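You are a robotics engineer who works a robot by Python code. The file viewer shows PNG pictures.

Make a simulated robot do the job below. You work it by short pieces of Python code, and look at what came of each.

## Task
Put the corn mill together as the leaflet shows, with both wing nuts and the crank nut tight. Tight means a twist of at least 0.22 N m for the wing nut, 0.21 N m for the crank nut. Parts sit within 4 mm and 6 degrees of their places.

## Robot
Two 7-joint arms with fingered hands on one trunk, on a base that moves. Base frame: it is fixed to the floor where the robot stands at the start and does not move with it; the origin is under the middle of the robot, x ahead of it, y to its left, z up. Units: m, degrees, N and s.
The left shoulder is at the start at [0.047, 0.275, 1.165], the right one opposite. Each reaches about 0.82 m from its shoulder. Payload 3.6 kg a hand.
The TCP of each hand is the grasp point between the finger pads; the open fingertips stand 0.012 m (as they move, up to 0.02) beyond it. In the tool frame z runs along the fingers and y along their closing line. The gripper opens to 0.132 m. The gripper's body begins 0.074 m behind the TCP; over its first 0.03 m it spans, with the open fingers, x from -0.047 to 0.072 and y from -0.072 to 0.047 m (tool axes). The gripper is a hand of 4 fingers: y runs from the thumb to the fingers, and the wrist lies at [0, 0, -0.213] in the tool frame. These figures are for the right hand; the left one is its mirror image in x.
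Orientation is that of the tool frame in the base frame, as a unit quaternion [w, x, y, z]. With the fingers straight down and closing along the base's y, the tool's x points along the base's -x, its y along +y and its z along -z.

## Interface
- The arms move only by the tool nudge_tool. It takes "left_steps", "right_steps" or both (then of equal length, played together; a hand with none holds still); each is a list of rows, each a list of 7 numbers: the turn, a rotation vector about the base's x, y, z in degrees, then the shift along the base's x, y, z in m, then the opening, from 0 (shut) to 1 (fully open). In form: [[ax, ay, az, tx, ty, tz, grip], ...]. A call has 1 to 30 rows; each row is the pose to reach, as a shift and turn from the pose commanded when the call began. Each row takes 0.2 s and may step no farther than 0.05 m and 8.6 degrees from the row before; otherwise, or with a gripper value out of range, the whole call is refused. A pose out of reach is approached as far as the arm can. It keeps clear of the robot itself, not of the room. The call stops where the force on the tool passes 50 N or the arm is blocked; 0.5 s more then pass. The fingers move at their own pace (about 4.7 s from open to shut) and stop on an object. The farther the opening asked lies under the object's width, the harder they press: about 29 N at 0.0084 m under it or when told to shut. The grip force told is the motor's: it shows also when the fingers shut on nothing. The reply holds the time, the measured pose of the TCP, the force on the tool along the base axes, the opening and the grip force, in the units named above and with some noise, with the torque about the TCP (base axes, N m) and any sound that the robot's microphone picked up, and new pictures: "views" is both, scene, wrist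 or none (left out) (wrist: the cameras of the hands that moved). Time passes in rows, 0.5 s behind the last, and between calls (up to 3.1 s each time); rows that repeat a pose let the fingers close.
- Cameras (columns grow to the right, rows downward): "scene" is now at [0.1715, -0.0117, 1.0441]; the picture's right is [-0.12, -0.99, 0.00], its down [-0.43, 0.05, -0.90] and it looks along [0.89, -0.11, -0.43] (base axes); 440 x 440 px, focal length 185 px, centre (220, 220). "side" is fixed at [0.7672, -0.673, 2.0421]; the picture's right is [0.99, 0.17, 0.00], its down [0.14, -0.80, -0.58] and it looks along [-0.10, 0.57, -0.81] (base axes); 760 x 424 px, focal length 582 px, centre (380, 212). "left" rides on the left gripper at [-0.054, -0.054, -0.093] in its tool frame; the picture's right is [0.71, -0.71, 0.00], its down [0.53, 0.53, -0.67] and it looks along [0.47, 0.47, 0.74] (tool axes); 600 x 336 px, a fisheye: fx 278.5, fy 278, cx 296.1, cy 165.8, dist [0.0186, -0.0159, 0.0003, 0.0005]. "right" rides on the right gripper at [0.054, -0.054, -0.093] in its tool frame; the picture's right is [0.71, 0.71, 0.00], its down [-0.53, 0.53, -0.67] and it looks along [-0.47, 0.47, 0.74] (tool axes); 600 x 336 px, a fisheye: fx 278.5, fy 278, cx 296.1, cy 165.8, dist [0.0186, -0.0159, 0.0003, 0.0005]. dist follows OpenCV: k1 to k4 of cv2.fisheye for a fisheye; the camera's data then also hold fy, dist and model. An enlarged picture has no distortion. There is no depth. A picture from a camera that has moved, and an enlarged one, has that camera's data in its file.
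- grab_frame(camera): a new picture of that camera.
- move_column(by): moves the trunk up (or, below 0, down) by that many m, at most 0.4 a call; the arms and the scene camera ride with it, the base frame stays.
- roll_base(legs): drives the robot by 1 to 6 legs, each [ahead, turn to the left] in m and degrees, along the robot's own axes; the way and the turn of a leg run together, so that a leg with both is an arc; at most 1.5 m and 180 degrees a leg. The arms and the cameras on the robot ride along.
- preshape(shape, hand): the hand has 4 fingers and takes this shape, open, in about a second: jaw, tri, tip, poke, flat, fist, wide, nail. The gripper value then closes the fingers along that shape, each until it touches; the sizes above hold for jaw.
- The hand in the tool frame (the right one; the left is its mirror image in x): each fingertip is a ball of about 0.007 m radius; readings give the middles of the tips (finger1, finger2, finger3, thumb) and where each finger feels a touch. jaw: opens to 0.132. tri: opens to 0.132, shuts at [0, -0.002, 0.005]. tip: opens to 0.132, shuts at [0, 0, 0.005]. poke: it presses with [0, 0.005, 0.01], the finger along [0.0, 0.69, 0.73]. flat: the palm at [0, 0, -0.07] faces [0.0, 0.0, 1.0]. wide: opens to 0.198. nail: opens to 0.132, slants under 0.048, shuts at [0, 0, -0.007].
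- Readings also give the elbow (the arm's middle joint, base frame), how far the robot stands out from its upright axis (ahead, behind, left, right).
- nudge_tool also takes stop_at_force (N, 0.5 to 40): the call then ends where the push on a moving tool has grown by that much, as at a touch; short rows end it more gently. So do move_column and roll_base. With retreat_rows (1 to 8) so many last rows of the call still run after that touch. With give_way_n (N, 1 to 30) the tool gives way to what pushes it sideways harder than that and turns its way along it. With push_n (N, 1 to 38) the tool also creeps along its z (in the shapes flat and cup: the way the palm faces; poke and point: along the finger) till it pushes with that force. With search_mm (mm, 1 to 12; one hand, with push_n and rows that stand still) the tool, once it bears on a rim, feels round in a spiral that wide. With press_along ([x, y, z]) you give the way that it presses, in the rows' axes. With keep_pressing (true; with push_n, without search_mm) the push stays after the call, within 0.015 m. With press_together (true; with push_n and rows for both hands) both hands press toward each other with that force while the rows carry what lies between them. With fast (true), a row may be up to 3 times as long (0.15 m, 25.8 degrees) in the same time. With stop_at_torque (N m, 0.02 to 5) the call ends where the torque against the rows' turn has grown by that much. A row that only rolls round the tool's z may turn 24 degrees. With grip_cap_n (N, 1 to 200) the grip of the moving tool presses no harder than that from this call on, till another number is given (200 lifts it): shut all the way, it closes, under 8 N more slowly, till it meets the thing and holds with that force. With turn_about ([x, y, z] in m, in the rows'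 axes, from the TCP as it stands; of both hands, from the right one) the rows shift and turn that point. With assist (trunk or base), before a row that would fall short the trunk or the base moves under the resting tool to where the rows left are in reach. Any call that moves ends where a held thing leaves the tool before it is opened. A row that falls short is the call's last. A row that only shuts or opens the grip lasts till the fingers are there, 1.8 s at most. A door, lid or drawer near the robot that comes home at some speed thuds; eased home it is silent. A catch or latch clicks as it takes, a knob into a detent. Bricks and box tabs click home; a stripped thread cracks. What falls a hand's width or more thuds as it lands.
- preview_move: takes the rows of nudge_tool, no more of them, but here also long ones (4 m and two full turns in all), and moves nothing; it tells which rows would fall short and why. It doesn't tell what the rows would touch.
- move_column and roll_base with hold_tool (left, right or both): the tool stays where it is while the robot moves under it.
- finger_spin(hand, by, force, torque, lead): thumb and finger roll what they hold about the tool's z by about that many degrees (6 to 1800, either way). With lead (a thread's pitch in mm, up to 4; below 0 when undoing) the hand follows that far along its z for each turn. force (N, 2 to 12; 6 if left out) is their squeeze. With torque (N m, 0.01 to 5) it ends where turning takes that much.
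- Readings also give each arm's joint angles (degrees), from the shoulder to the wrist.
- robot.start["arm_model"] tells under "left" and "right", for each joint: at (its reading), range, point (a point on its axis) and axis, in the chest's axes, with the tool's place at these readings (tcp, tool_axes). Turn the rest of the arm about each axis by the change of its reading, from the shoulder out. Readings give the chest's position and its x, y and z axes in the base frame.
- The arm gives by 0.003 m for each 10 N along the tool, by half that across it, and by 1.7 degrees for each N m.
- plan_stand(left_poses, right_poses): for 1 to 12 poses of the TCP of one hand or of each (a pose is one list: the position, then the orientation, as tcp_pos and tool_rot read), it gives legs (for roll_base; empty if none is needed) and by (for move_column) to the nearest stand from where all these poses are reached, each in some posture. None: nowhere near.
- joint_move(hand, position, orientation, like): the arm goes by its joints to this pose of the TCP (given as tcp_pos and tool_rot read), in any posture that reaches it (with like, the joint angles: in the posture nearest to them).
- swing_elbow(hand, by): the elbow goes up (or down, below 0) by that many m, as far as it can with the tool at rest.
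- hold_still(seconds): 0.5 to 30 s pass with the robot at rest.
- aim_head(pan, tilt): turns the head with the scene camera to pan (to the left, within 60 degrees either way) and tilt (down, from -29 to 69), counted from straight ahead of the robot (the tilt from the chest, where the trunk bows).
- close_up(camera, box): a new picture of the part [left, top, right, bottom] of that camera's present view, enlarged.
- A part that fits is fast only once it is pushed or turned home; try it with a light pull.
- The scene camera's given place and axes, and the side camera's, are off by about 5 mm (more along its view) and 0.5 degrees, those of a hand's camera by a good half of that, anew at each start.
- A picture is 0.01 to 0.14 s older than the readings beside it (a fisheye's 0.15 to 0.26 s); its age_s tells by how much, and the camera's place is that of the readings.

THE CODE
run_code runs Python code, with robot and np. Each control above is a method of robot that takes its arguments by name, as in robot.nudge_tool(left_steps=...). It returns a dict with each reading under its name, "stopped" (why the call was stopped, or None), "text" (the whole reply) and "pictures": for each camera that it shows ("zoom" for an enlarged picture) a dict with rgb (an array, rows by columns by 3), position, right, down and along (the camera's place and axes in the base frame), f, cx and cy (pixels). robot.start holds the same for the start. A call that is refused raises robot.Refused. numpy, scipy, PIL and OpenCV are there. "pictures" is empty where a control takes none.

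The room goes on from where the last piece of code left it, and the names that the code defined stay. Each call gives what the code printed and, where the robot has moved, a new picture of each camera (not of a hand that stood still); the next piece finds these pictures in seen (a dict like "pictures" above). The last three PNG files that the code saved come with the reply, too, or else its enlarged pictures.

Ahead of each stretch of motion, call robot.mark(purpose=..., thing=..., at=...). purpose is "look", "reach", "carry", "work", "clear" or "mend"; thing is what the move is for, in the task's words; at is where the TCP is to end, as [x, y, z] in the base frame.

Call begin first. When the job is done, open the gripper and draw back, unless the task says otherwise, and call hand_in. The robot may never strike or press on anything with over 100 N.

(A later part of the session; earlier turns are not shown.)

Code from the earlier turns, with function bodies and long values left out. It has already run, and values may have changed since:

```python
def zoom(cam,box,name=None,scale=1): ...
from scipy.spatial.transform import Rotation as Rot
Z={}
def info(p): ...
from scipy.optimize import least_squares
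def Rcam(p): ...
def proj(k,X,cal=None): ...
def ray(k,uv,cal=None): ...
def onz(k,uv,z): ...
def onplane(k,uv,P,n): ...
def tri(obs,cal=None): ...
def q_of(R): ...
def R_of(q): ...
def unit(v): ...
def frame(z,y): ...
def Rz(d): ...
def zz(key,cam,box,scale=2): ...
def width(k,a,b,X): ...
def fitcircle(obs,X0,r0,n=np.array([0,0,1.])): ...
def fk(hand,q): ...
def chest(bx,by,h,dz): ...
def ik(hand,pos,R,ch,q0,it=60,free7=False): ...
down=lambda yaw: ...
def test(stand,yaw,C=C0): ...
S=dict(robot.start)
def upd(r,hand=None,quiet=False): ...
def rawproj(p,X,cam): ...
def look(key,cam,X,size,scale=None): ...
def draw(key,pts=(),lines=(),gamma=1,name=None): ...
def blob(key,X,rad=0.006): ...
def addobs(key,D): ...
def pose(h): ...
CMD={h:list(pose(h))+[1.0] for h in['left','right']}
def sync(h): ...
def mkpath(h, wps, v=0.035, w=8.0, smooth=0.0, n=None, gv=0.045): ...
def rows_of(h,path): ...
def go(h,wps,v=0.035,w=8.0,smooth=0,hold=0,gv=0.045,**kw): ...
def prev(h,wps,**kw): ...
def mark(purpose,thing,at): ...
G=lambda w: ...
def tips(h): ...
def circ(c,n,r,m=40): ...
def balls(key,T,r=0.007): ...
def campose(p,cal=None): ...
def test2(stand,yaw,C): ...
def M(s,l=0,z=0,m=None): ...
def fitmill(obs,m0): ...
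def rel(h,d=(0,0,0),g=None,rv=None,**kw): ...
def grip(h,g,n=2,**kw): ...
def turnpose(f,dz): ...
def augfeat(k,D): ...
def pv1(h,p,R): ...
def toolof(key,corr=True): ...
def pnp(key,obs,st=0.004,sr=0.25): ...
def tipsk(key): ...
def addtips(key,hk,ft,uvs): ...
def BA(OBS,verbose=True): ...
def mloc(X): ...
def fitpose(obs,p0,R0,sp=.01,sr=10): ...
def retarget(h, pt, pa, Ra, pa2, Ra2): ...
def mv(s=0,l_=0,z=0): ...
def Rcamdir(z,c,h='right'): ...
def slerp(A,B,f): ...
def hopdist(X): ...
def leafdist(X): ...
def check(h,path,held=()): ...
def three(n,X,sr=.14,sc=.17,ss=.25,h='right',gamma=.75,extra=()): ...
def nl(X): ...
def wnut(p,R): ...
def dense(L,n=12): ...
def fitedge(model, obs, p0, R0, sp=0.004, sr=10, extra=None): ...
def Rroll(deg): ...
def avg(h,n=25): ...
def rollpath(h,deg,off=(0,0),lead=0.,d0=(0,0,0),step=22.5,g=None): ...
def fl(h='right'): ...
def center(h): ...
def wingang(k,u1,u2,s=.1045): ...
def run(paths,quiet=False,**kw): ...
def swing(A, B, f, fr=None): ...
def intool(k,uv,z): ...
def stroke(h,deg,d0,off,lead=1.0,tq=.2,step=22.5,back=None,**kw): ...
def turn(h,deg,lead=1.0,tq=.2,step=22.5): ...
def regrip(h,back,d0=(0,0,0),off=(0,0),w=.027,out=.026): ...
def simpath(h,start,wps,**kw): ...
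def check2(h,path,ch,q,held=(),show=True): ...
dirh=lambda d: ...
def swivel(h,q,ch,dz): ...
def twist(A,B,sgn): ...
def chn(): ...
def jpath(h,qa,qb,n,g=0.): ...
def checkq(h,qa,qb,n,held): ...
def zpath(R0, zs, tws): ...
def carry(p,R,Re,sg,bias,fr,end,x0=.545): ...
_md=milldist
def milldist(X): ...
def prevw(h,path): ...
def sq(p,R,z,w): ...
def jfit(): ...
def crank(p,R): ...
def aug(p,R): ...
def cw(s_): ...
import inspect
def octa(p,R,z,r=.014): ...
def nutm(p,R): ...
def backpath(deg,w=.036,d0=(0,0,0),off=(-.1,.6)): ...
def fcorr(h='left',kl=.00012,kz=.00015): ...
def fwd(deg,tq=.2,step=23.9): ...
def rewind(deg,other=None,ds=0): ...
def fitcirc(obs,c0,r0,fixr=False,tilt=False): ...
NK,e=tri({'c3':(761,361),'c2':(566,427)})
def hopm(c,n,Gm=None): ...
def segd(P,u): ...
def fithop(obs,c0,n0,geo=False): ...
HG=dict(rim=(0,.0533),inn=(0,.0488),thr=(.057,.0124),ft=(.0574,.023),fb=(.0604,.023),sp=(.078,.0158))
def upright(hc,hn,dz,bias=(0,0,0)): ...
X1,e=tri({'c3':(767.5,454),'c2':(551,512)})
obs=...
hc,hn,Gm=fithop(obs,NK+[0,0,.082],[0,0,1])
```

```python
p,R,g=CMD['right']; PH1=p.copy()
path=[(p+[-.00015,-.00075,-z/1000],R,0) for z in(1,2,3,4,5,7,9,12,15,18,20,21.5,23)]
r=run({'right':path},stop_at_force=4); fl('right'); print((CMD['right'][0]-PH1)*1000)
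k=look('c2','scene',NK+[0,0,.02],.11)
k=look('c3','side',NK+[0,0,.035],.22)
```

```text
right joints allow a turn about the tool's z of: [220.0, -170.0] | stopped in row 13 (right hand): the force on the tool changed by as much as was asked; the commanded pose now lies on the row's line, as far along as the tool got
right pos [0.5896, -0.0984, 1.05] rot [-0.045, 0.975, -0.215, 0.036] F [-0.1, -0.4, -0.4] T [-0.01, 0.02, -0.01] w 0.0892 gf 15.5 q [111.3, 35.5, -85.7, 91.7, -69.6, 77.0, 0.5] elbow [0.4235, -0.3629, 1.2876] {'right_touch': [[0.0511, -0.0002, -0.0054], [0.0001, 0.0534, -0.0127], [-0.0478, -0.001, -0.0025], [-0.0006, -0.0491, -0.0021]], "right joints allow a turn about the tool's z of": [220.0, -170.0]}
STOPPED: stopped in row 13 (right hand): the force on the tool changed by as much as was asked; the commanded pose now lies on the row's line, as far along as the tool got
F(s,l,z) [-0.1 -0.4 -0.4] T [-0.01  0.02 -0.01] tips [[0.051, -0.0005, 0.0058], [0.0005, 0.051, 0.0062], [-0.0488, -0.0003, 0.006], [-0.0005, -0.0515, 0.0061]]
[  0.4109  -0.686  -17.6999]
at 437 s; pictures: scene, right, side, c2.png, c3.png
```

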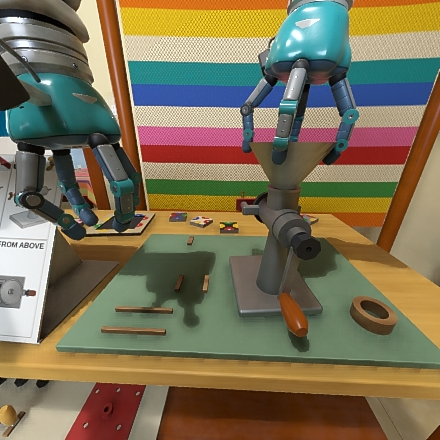

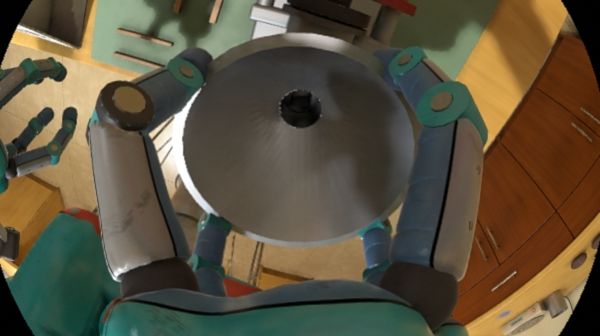

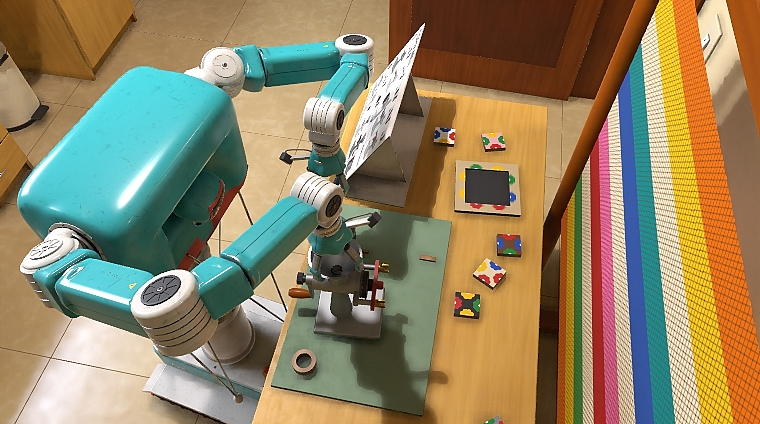

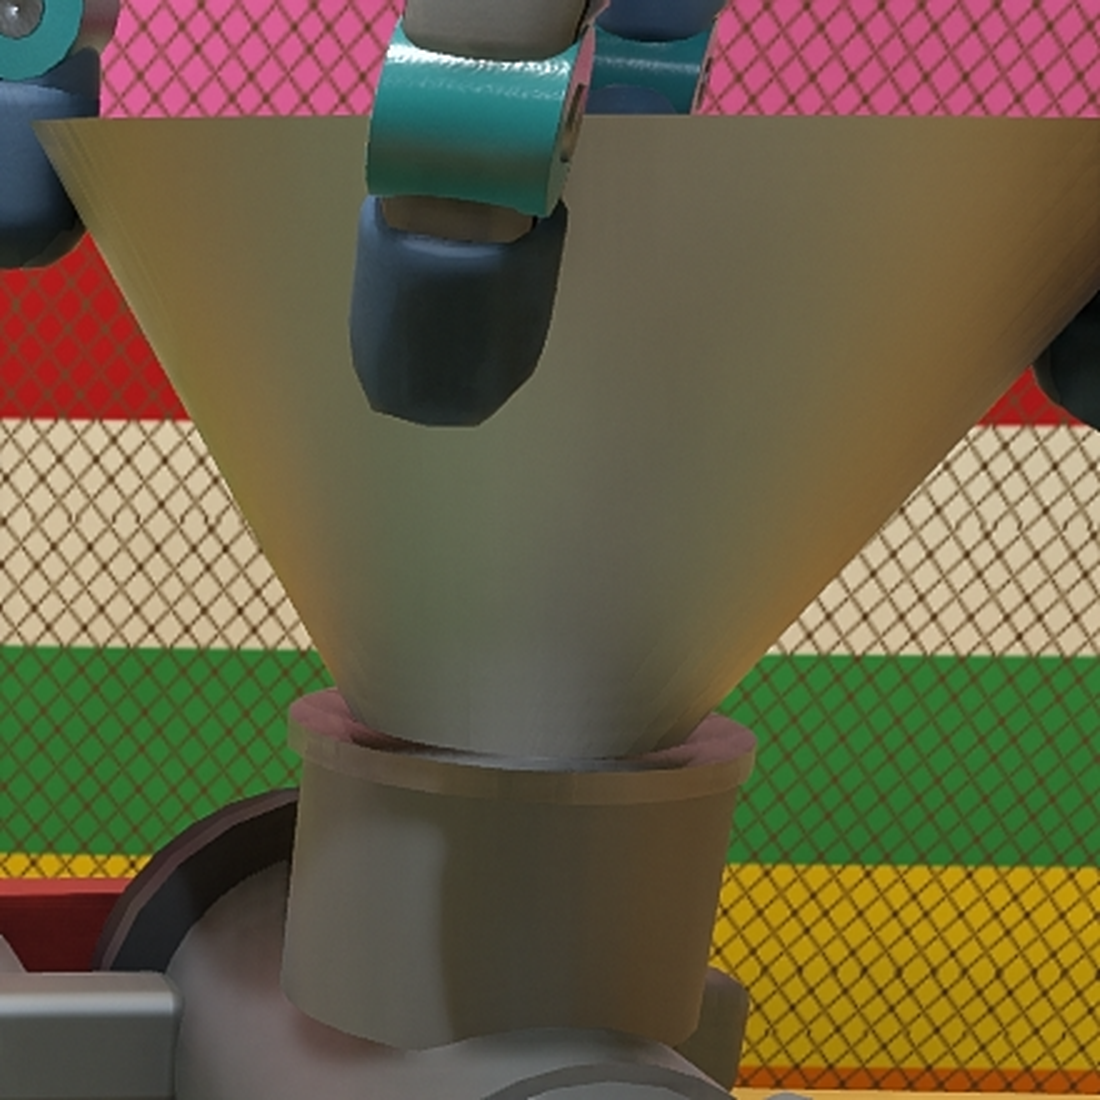

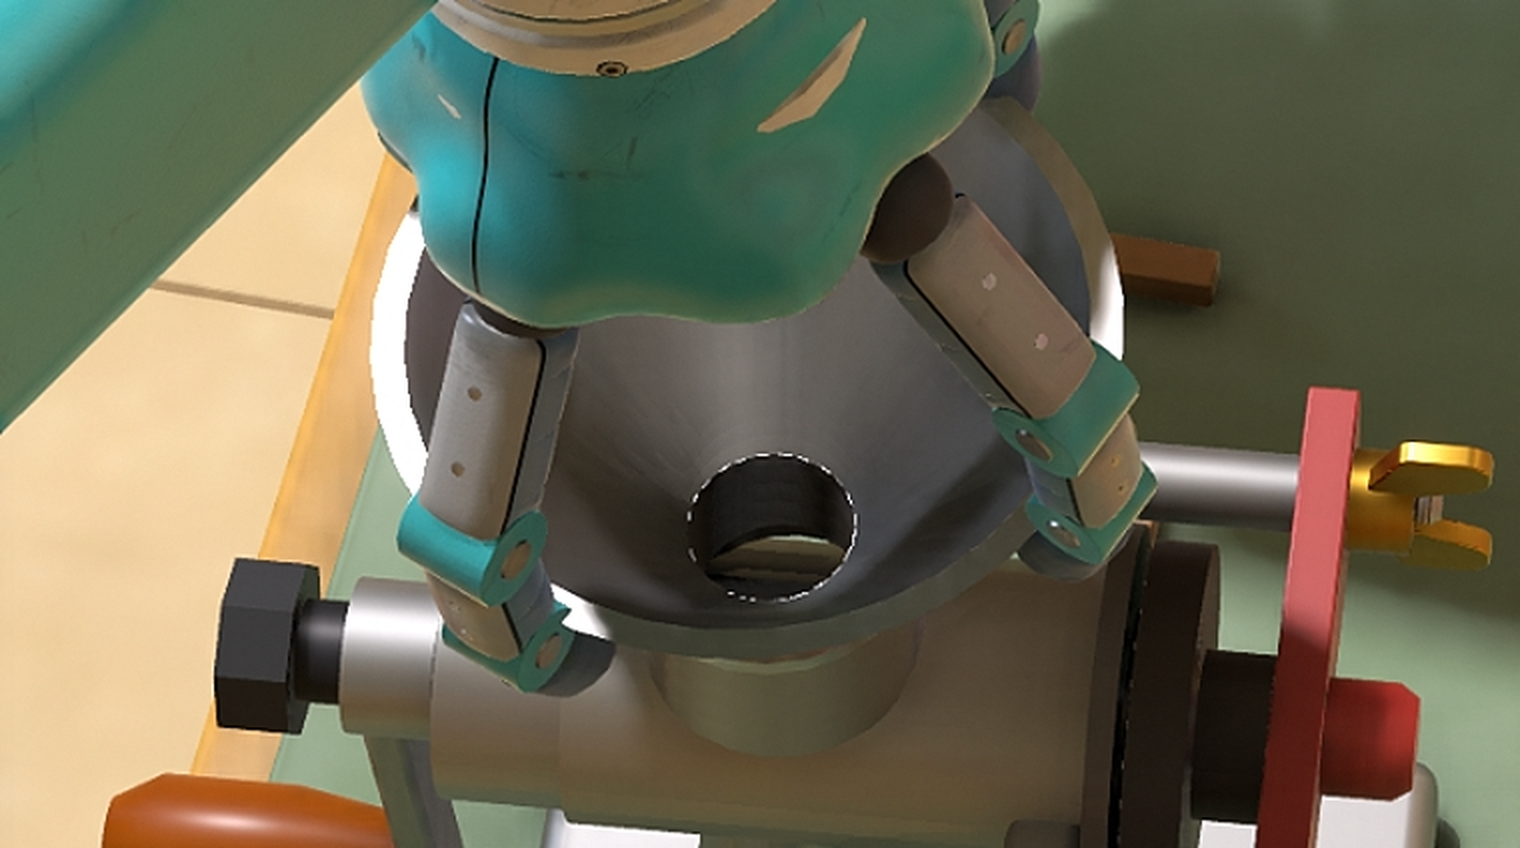

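```python
import os,glob
print(list(Z.keys())[:60]); print(os.getcwd(),[os.path.basename(f) for f in sorted(glob.glob('*.png'),key=os.path.getmtime)][:40])
```

```text
['s_body', 's_parts', 's_parts2', 'c_body', 'c_parts', 'c_parts2', 'r_body', 'r_parts', 'r_all', 's_base', 's_low', 's0', 'c0', 's_lh', 'c_lh', 'r_hop', 'c1', 'r1', 'l1', 'r2', 'c3', 'r3', 'c4', 'c5', 'c6', 'c7', 's7', 'r7', 'c8', 'r8', 's8', 'r9', 'c9', 'r9b', 'r10', 'c10', 'r11', 'c11', 'r12', 'c12', 's12', 'r13', 's13', 'c13', 'r14', 'c14', 'r15', 'c15', 's15', 'r16', 'c16', 's16', 'r17', 's17', 'c17', 's18', 'c18', 'r18', 'r19', 'c19']
/workdir/runs/start0 ['l2.png', 'l3.png', 's_body.png', 's_parts.png', 's_parts2.png', 'c_body.png', 'c_parts.png', 'c_parts2.png', 'r_body.png', 'r_parts.png', 'r_all.png', 's_base.png', 's_low.png', 's_lh.png', 'c_lh.png', 'r_hop.png', 'r1.png', 'l1.png', 'r2.png', 'r3.png', 'c5.png', 'c6.png', 'c7.png', 'r7.png', 's7.png', 's8.png', 'c8.png', 'r8.png', 'r9.png', 'c9.png', 'r9b.png', 'r10.png', 'c10.png', 'r11.png', 'c11.png', 's12.png', 'r12.png', 'c12.png', 'r13.png', 'c13.png']
at 437 s; pictures: none, as the robot has not moved
```

View /workdir/runs/start0/l3.png

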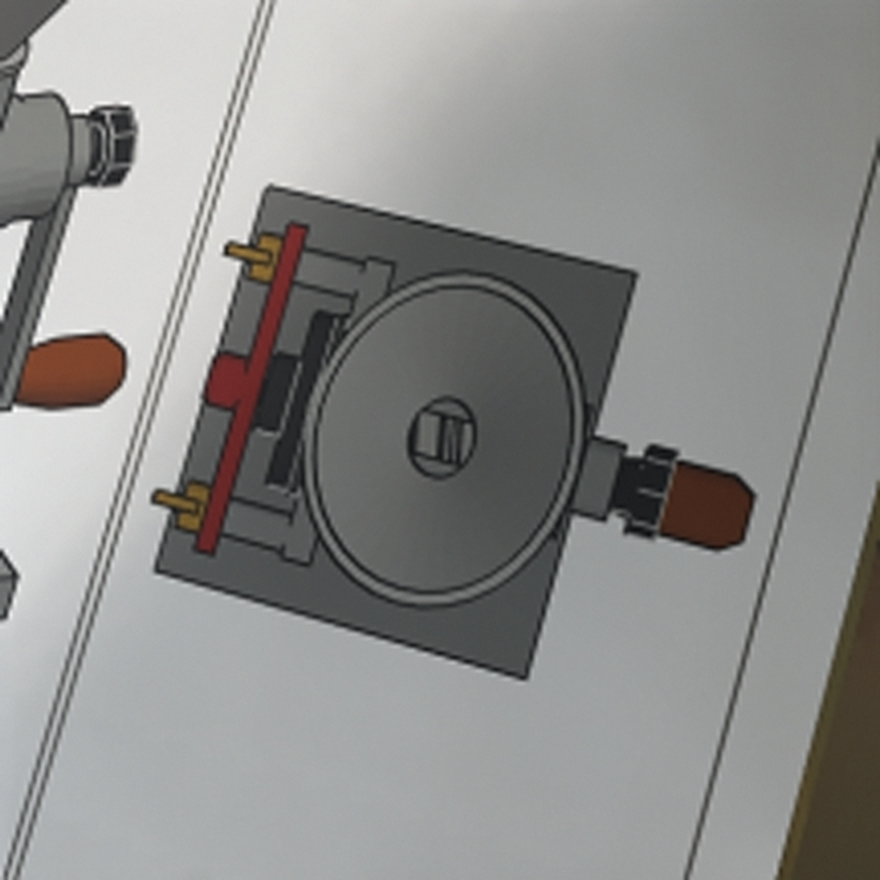

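View /workdir/runs/start0/l2.png

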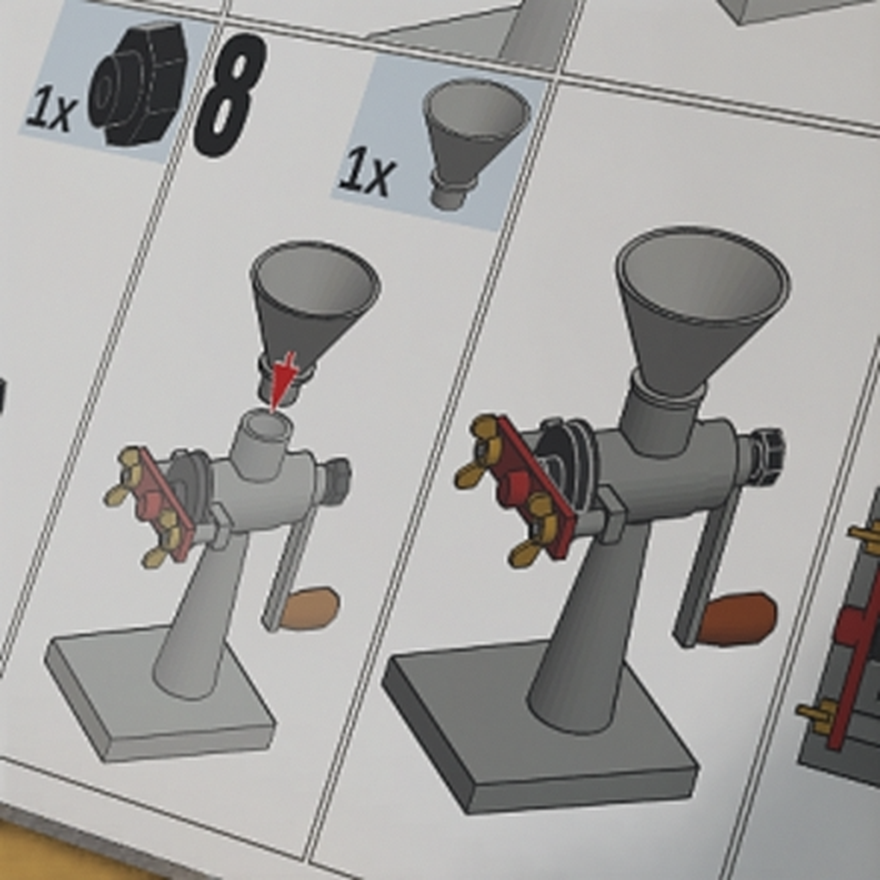

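```python
p,R,g=CMD['right']
mark('work','hopper',p-[0,0,.002])
r=run({'right':[(p-[0,0,.0015],R,0),(p-[0,0,.003],R,0)]}); fl('right')
k=look('c1','scene',NK+[0,0,.02],.11)
end=np.array([.555,-.19,1.125])
mark('clear','hopper',end)
path=[(p,R,G(.128)),(p+[0,0,.015],R,G(.128)),(p+[-.002,-.002,.04],R,G(.128))]
path+=simpath('right',path[-1],[(p+[-.006,-.015,.06],R,None),(end,R,None)],v=.03,smooth=1)
if prevw('right',path): r=run({'right':path}); fl('right')
k=look('c2','scene',NK+[0,0,-.04],.34)
k=look('c3','side',NK+[0,0,-.02],.36)
```

```text
right joints allow a turn about the tool's z of: [220.0, -170.0]
right pos [0.5896, -0.0987, 1.0497] rot [-0.047, 0.975, -0.215, 0.036] F [0.0, 1.2, 4.5] T [-0.02, 0.06, -0.01] w 0.0885 gf 15.8 q [111.2, 35.7, -85.7, 91.8, -69.7, 76.8, 0.5] elbow [0.4245, -0.3633, 1.2874] {'right_touch': [[0.0512, -0.0002, -0.0054], [-0.0008, 0.0539, -0.0148], [-0.0485, -0.0008, -0.0015], [0.0, -0.0483, -0.003]], "right joints allow a turn about the tool's z of": [220.0, -170.0]}
F(s,l,z) [0.1 1.2 4.5] T [-0.02  0.06 -0.01] tips [[0.051, -0.0005, 0.0058], [0.0005, 0.051, 0.0062], [-0.0488, -0.0003, 0.006], [-0.0005, -0.0515, 0.0061]]
    every row is in reach
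right joints allow a turn about the tool's z of: [220.0, -170.0] | heard: thud
right pos [0.5534, -0.1919, 1.1244] rot [-0.046, 0.975, -0.215, 0.036] F [-0.9, -0.3, 0.6] T [0.02, 0.01, 0.0] w 0.1278 gf 0.1 q [113.3, 54.0, -80.2, 101.2, -64.0, 85.6, -5.2] elbow [0.3669, -0.4452, 1.3127] {"right joints allow a turn about the tool's z of": [220.0, -170.0]}
F(s,l,z) [-0.9 -0.2  0.6] T [0.02 0.01 0.  ] tips [[0.0713, 0.0001, 0.0051], [-0.0001, 0.0708, 0.0054], [-0.0701, 0.0002, 0.0057], [0.0003, -0.0704, 0.0053]]
at 440 s; pictures: scene, right, side, c1.png, c2.png, c3.png
```

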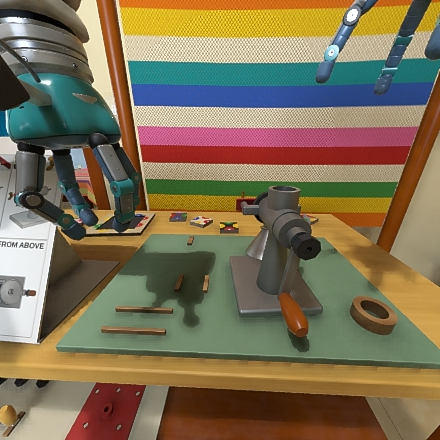

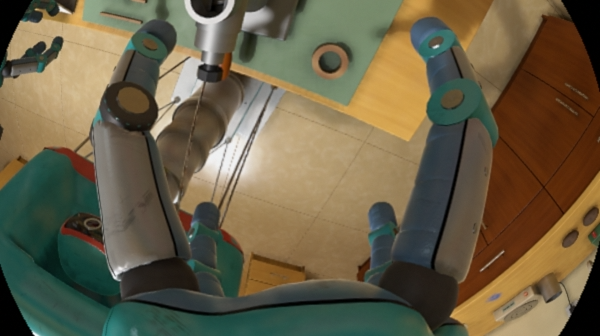

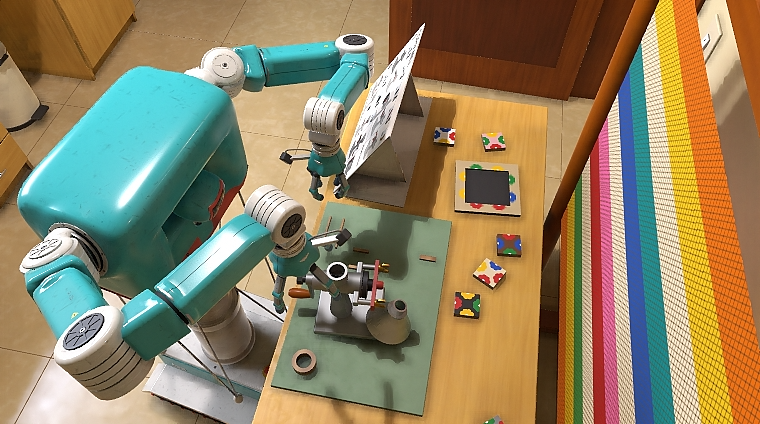

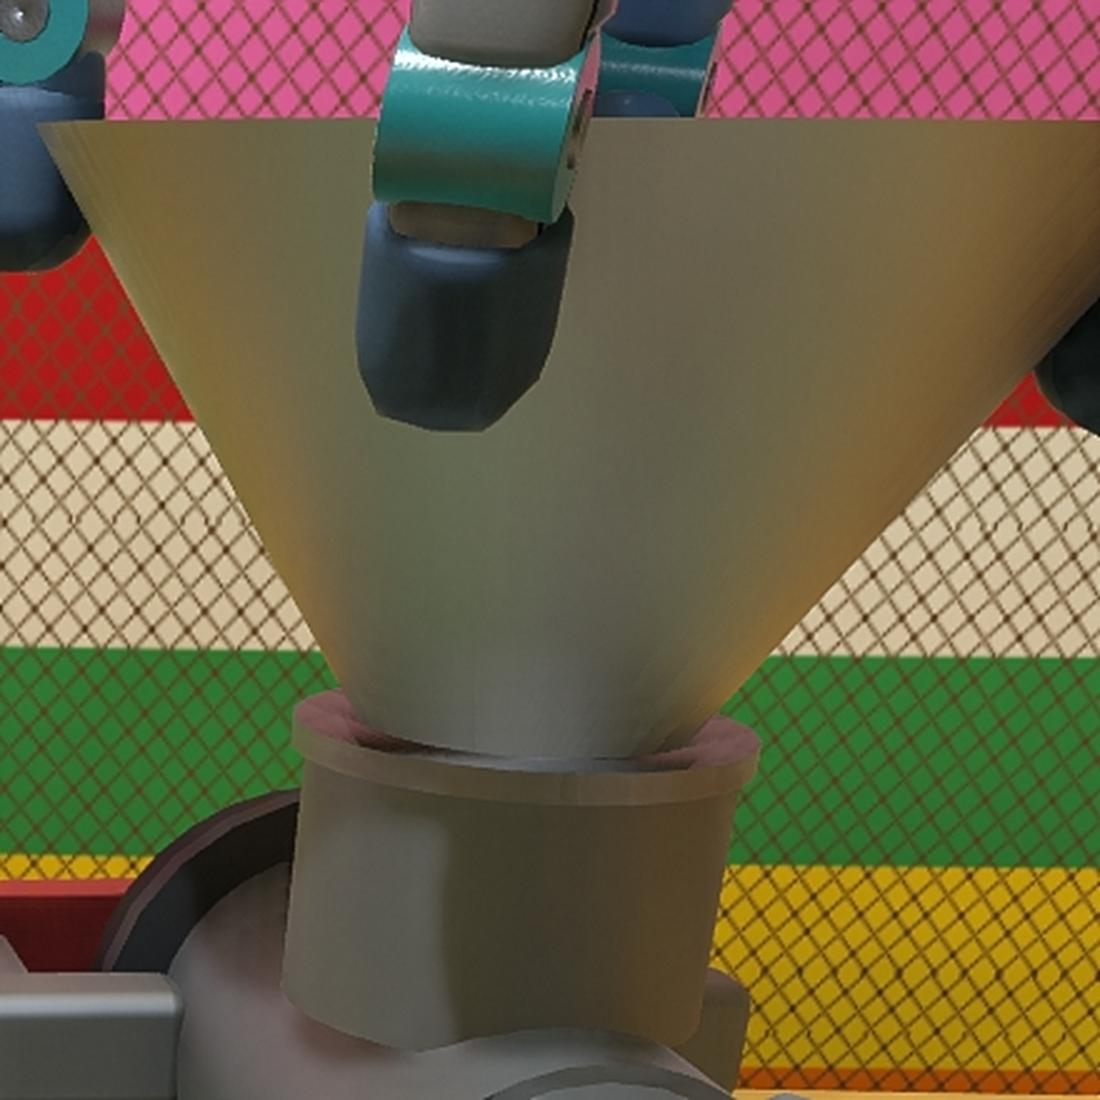

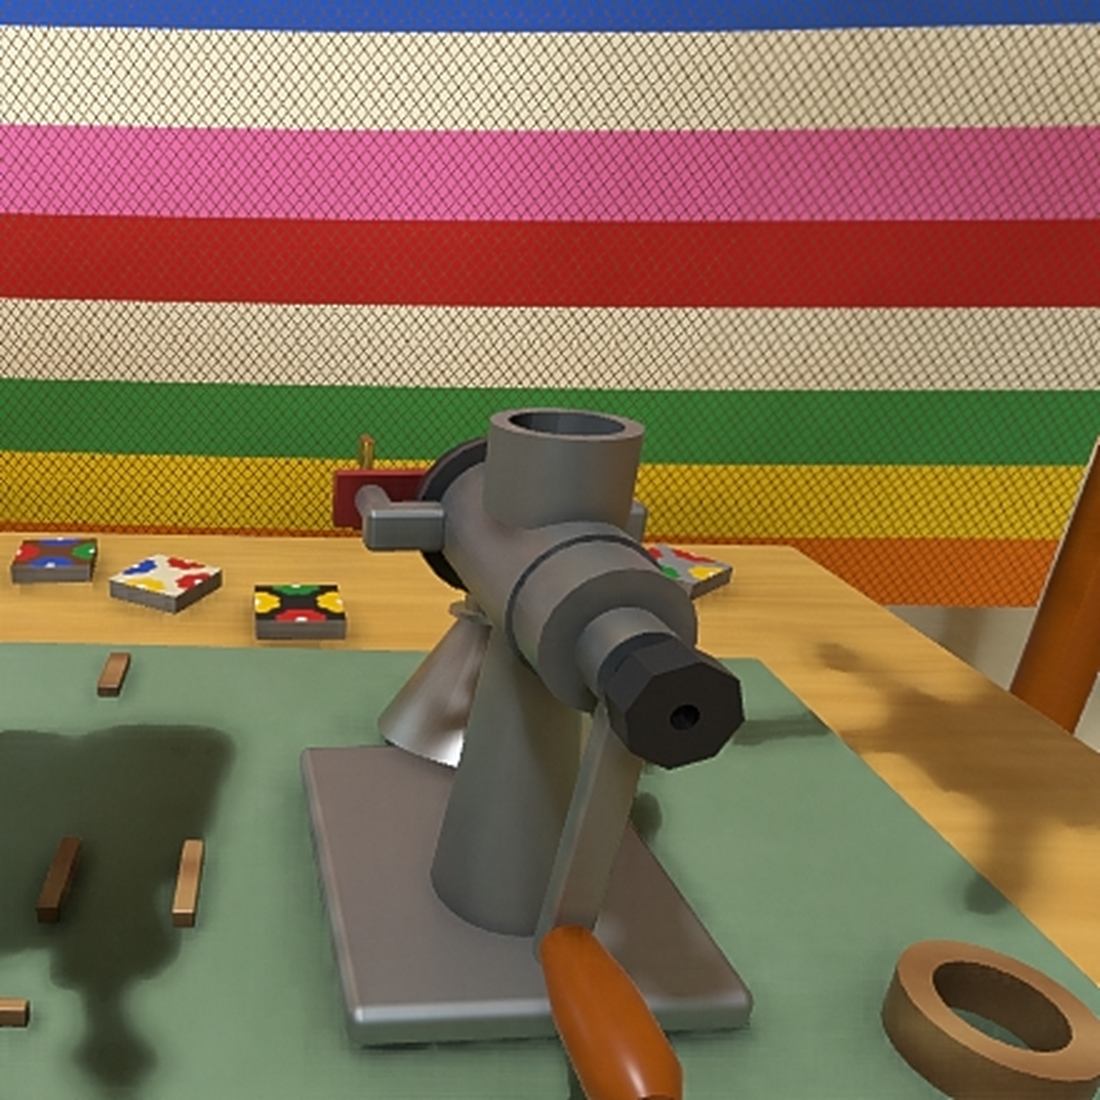

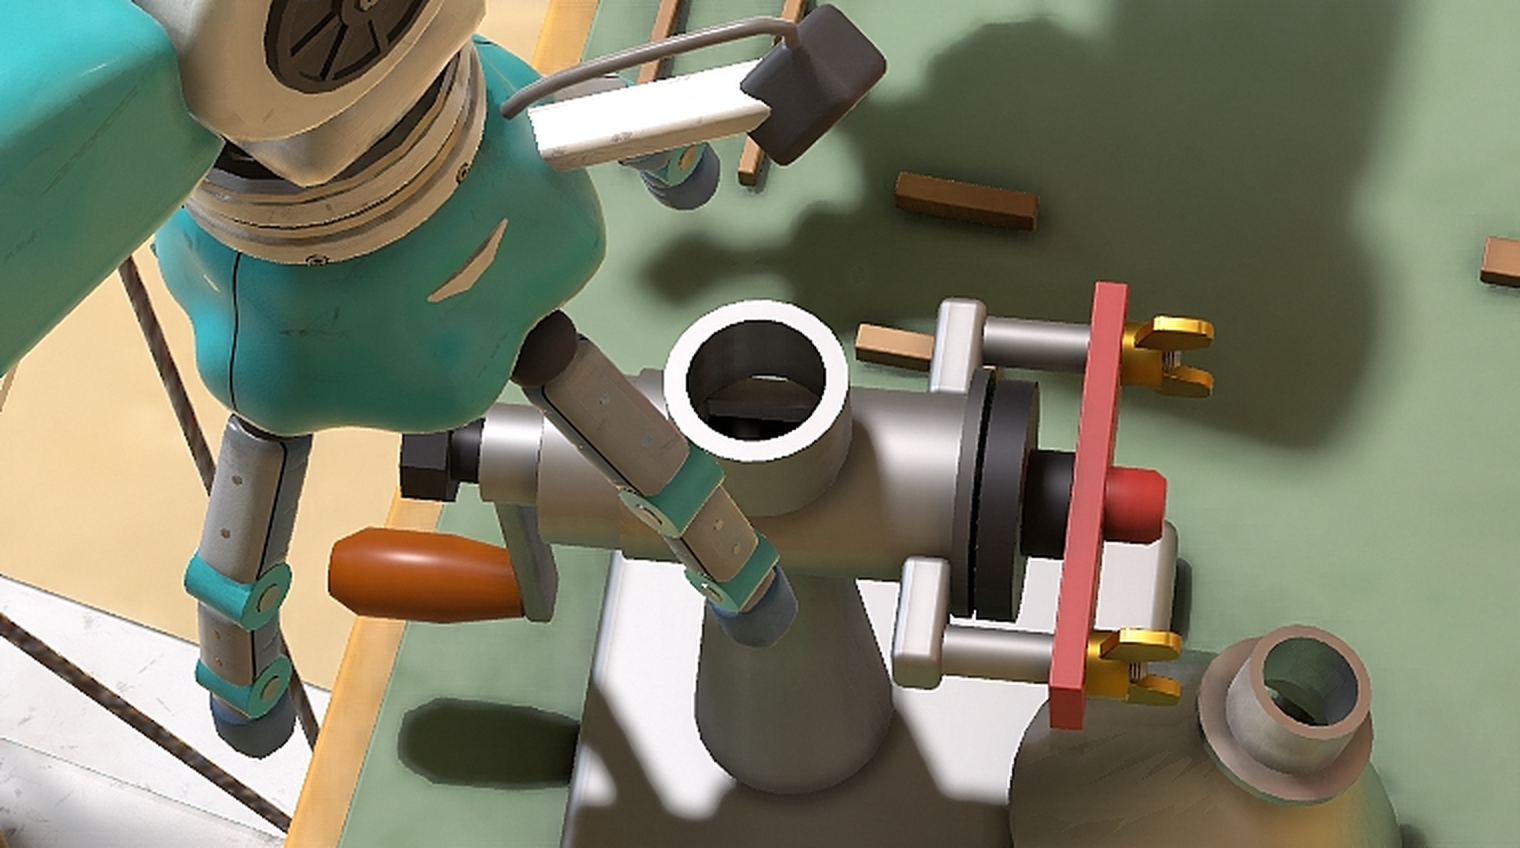

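```python
print(r['text'][:900])
Hc=np.array([.72,-.15,.85])
k=look('h3','side',Hc,.3)
k=look('h2','scene',Hc,.2)
k=look('h1','left',Hc,.22)
```

```text
t: 440.0
left_tcp_pos: [0.521, 0.1192, 0.9799]
left_tool_rot: [0.04, 0.853, 0.519, -0.029]
left_ft_force: [0.7, -1.1, 0.6]
left_ft_torque: [-0.01, 0.0, -0.01]
left_width: 0.0408
left_gripper_force: 0.1
left_shape: jaw
left_fingertips: [[-0.0279, 0.0002, 0.0051], [0.0001, 0.0267, 0.0047], [0.0267, 0.0001, 0.0062], [0.0, -0.0268, 0.0062]]
left_joint angles: [65.0, 56.5, -46.1, 132.2, -87.8, 99.9, -109.9]
left_elbow: [0.527, 0.4213, 1.1136]
right_tcp_pos: [0.5534, -0.1919, 1.1244]
right_tool_rot: [-0.046, 0.975, -0.215, 0.036]
right_ft_force: [-0.9, -0.3, 0.6]
right_ft_torque: [0.02, 0.01, 0.0]
right_width: 0.1278
right_gripper_force: 0.1
right_shape: jaw
right_fingertips: [[0.0713, 0.0001, 0.0051], [-0.0001, 0.0708, 0.0054], [-0.0701, 0.0002, 0.0057], [0.0003, -0.0704, 0.0053]]
right_joint angles: [113.3, 54.0, -80.2, 101.2, -64.0, 85.6, -5.2]
right_elbow: [0.3669, -0.4452, 1.3127]
right j
at 440 s; pictures: h3.png, h2.png, h1.png
```

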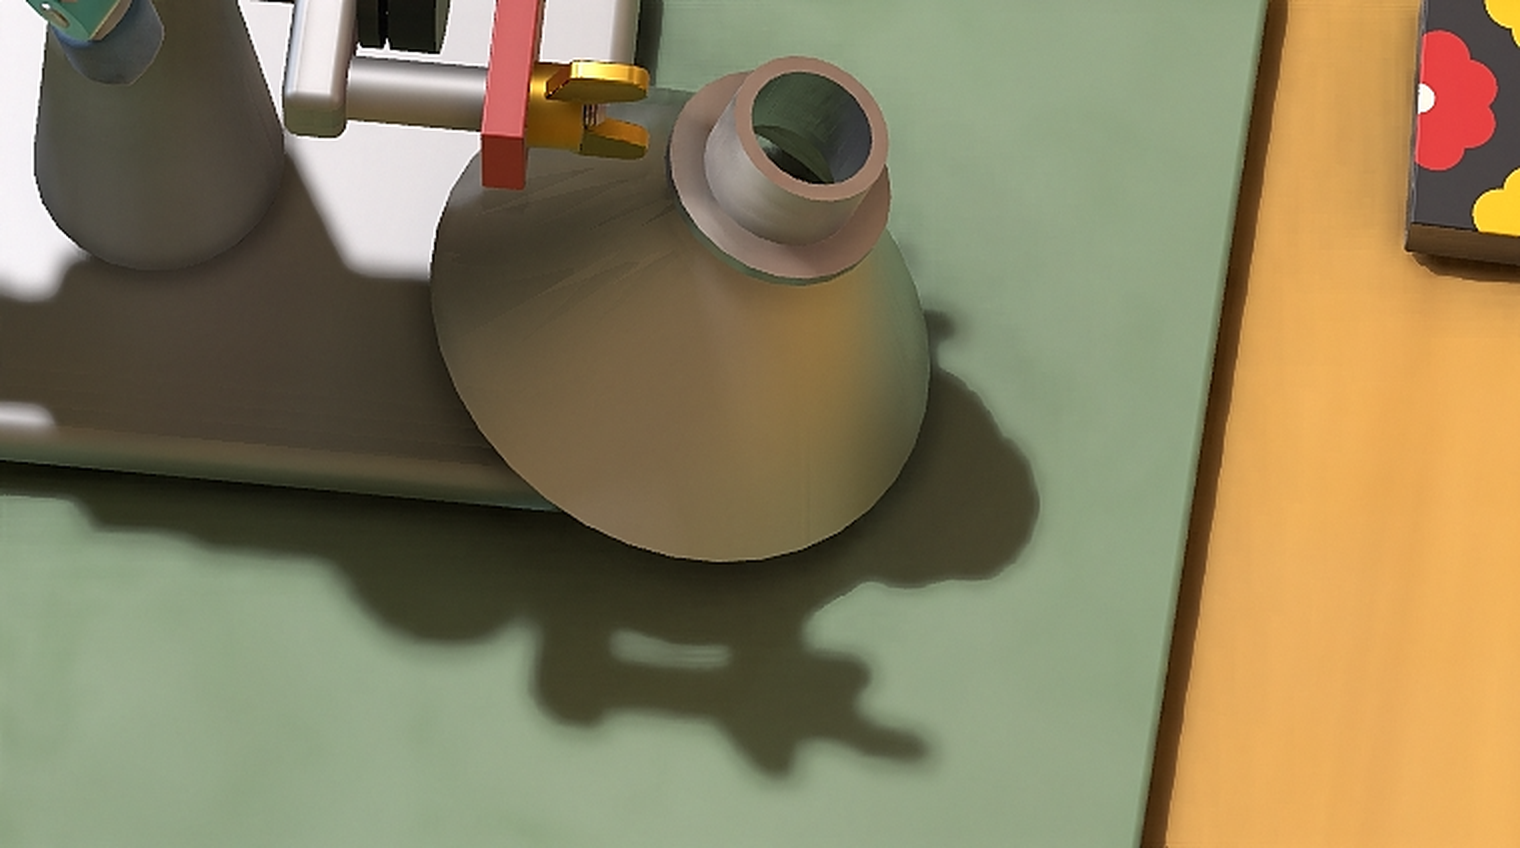

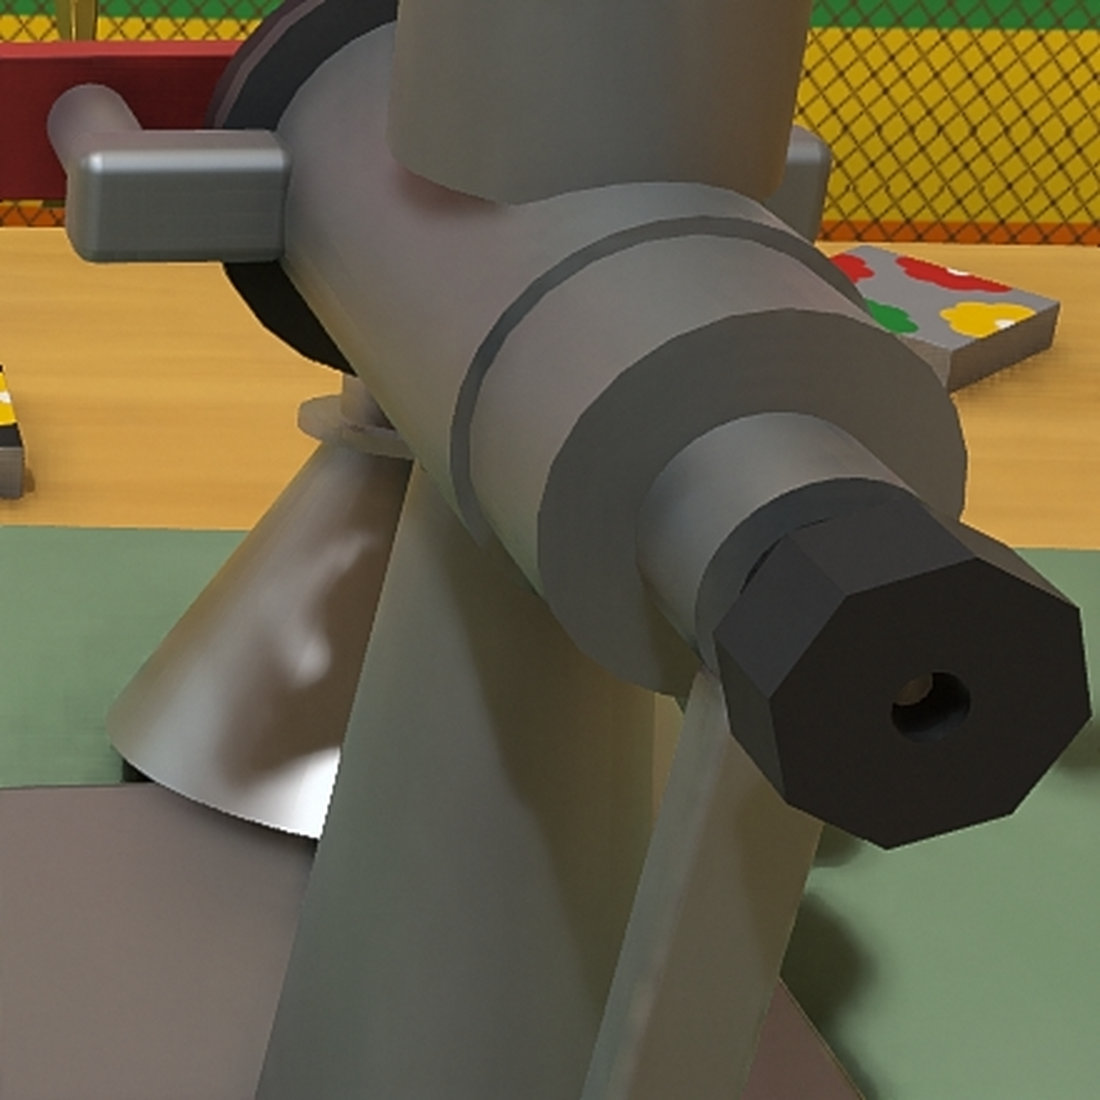

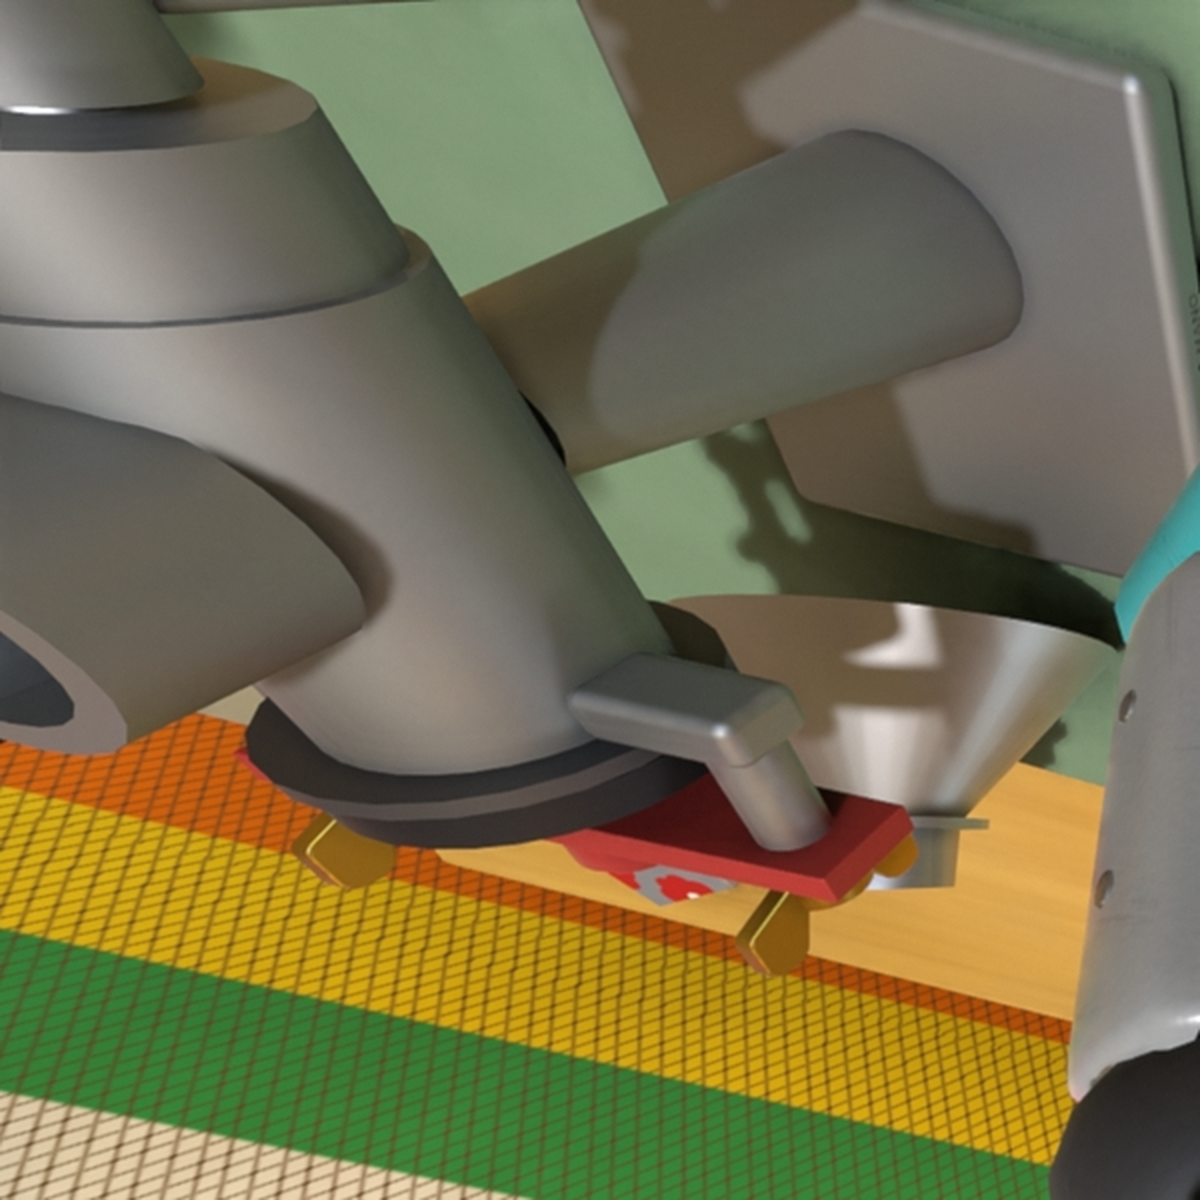

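```python
obs=[('h3','rim',u) for u in[(431,280),(720,562),(931,370),(470,420),(560,512),(870,512),(452,185),(893,245)]]+[('h3','sp',u) for u in[(800,56),(734,120),(888,135),(820,200)]]+[('h3','fb',u) for u in[(671,160),(805,278),(891,190)]]
obs+=[('h2','rim',u) for u in[(106,722),(200,805),(320,838),(145,777)]]+[('h2','fb',(298,410)),('h2','ft',(400,457))]
hc,hn,Gm=fithop(obs,np.array([.705,-.15,.828]),[-.33,0.05,-.94]); print(hc,hn,np.degrees(np.arccos(-hn[2])),'spigot end',hc-hn*.078)
for k in('h2','h3','h1'): draw(k,lines=list(hopm(hc,hn,Gm).values()))
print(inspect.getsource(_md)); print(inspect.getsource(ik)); print(robot.start['arm_model']['right']['range']); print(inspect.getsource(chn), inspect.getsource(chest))
print({k:v for k,v in S.items() if not k.startswith(('left','right','text','pictures'))})
```

```text
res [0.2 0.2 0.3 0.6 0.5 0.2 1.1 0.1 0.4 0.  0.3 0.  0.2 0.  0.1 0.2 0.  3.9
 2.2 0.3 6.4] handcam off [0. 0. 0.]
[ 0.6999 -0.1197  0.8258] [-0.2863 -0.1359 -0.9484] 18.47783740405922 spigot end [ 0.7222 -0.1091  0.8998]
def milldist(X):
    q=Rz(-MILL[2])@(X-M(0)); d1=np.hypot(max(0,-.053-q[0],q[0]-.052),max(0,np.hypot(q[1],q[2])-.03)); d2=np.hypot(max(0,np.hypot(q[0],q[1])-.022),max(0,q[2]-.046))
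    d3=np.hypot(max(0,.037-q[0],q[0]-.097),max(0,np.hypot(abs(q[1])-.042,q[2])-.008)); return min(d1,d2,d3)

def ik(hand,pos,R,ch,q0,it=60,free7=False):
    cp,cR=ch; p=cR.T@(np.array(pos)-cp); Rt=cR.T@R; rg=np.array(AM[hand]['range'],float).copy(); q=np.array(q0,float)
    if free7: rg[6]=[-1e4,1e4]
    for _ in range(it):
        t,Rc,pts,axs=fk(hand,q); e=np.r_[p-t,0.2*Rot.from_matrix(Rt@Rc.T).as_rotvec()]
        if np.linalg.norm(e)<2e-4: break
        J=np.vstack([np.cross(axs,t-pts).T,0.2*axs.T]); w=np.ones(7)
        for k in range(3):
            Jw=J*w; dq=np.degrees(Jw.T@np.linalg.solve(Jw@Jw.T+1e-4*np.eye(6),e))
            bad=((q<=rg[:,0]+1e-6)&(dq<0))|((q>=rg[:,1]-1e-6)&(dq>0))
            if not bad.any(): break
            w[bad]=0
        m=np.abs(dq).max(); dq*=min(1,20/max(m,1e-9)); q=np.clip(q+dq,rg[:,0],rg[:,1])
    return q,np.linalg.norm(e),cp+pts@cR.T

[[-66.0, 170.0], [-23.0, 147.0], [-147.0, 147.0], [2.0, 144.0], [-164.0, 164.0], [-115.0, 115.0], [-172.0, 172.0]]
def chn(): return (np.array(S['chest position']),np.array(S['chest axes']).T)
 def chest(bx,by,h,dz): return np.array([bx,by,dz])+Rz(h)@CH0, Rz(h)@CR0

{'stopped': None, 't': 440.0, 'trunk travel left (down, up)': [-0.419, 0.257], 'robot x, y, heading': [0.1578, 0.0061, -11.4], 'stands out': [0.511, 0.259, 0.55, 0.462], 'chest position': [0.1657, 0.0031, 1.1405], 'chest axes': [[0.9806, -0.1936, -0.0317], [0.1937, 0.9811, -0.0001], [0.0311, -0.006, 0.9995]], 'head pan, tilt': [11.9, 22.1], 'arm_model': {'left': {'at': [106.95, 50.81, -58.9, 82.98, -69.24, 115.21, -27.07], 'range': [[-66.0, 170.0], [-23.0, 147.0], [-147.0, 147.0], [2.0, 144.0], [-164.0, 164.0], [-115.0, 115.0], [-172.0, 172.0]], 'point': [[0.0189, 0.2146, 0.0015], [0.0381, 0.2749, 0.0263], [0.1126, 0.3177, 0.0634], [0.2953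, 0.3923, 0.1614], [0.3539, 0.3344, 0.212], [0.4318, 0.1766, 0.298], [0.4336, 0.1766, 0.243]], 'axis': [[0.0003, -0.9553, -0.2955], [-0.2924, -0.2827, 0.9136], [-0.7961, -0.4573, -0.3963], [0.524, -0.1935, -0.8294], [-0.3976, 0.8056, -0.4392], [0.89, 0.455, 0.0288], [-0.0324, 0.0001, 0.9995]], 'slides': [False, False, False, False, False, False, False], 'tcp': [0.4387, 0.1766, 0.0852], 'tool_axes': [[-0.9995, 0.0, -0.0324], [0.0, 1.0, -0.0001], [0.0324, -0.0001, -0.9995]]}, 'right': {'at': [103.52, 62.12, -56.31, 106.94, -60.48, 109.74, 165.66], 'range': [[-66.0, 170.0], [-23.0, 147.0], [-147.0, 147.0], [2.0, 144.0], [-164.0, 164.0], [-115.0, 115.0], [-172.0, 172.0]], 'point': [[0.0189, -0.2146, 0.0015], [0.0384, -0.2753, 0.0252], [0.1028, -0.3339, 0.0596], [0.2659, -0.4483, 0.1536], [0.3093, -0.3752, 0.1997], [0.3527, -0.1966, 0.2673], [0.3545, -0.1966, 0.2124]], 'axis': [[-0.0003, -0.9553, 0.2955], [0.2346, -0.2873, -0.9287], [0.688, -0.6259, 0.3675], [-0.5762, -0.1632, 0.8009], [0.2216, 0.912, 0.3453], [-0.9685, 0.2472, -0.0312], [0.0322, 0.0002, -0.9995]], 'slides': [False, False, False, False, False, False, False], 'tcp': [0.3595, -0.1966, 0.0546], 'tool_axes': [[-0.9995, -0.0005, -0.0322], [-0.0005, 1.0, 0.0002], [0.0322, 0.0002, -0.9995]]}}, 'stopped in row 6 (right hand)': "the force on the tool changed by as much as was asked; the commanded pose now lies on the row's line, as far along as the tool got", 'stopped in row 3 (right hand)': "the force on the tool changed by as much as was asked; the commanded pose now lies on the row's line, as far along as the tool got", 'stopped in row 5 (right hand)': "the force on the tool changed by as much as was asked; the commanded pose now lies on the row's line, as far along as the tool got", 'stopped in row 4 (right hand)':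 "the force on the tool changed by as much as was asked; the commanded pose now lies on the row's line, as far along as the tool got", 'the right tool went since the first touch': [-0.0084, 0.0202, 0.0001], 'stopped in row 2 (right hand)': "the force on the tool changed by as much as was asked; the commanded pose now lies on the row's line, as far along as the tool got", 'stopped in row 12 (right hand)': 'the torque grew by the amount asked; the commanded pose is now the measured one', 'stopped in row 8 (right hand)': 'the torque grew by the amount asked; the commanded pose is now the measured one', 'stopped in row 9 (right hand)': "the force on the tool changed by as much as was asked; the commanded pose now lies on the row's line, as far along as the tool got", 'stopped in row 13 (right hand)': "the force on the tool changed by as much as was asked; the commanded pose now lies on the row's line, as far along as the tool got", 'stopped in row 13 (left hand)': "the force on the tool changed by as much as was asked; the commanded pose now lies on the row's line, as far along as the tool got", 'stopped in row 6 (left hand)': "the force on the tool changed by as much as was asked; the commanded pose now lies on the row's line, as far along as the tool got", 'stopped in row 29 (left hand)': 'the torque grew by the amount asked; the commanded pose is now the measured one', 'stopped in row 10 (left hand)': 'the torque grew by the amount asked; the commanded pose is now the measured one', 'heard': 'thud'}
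at 440 s; pictures: h2.png, h3.png, h1.png
```

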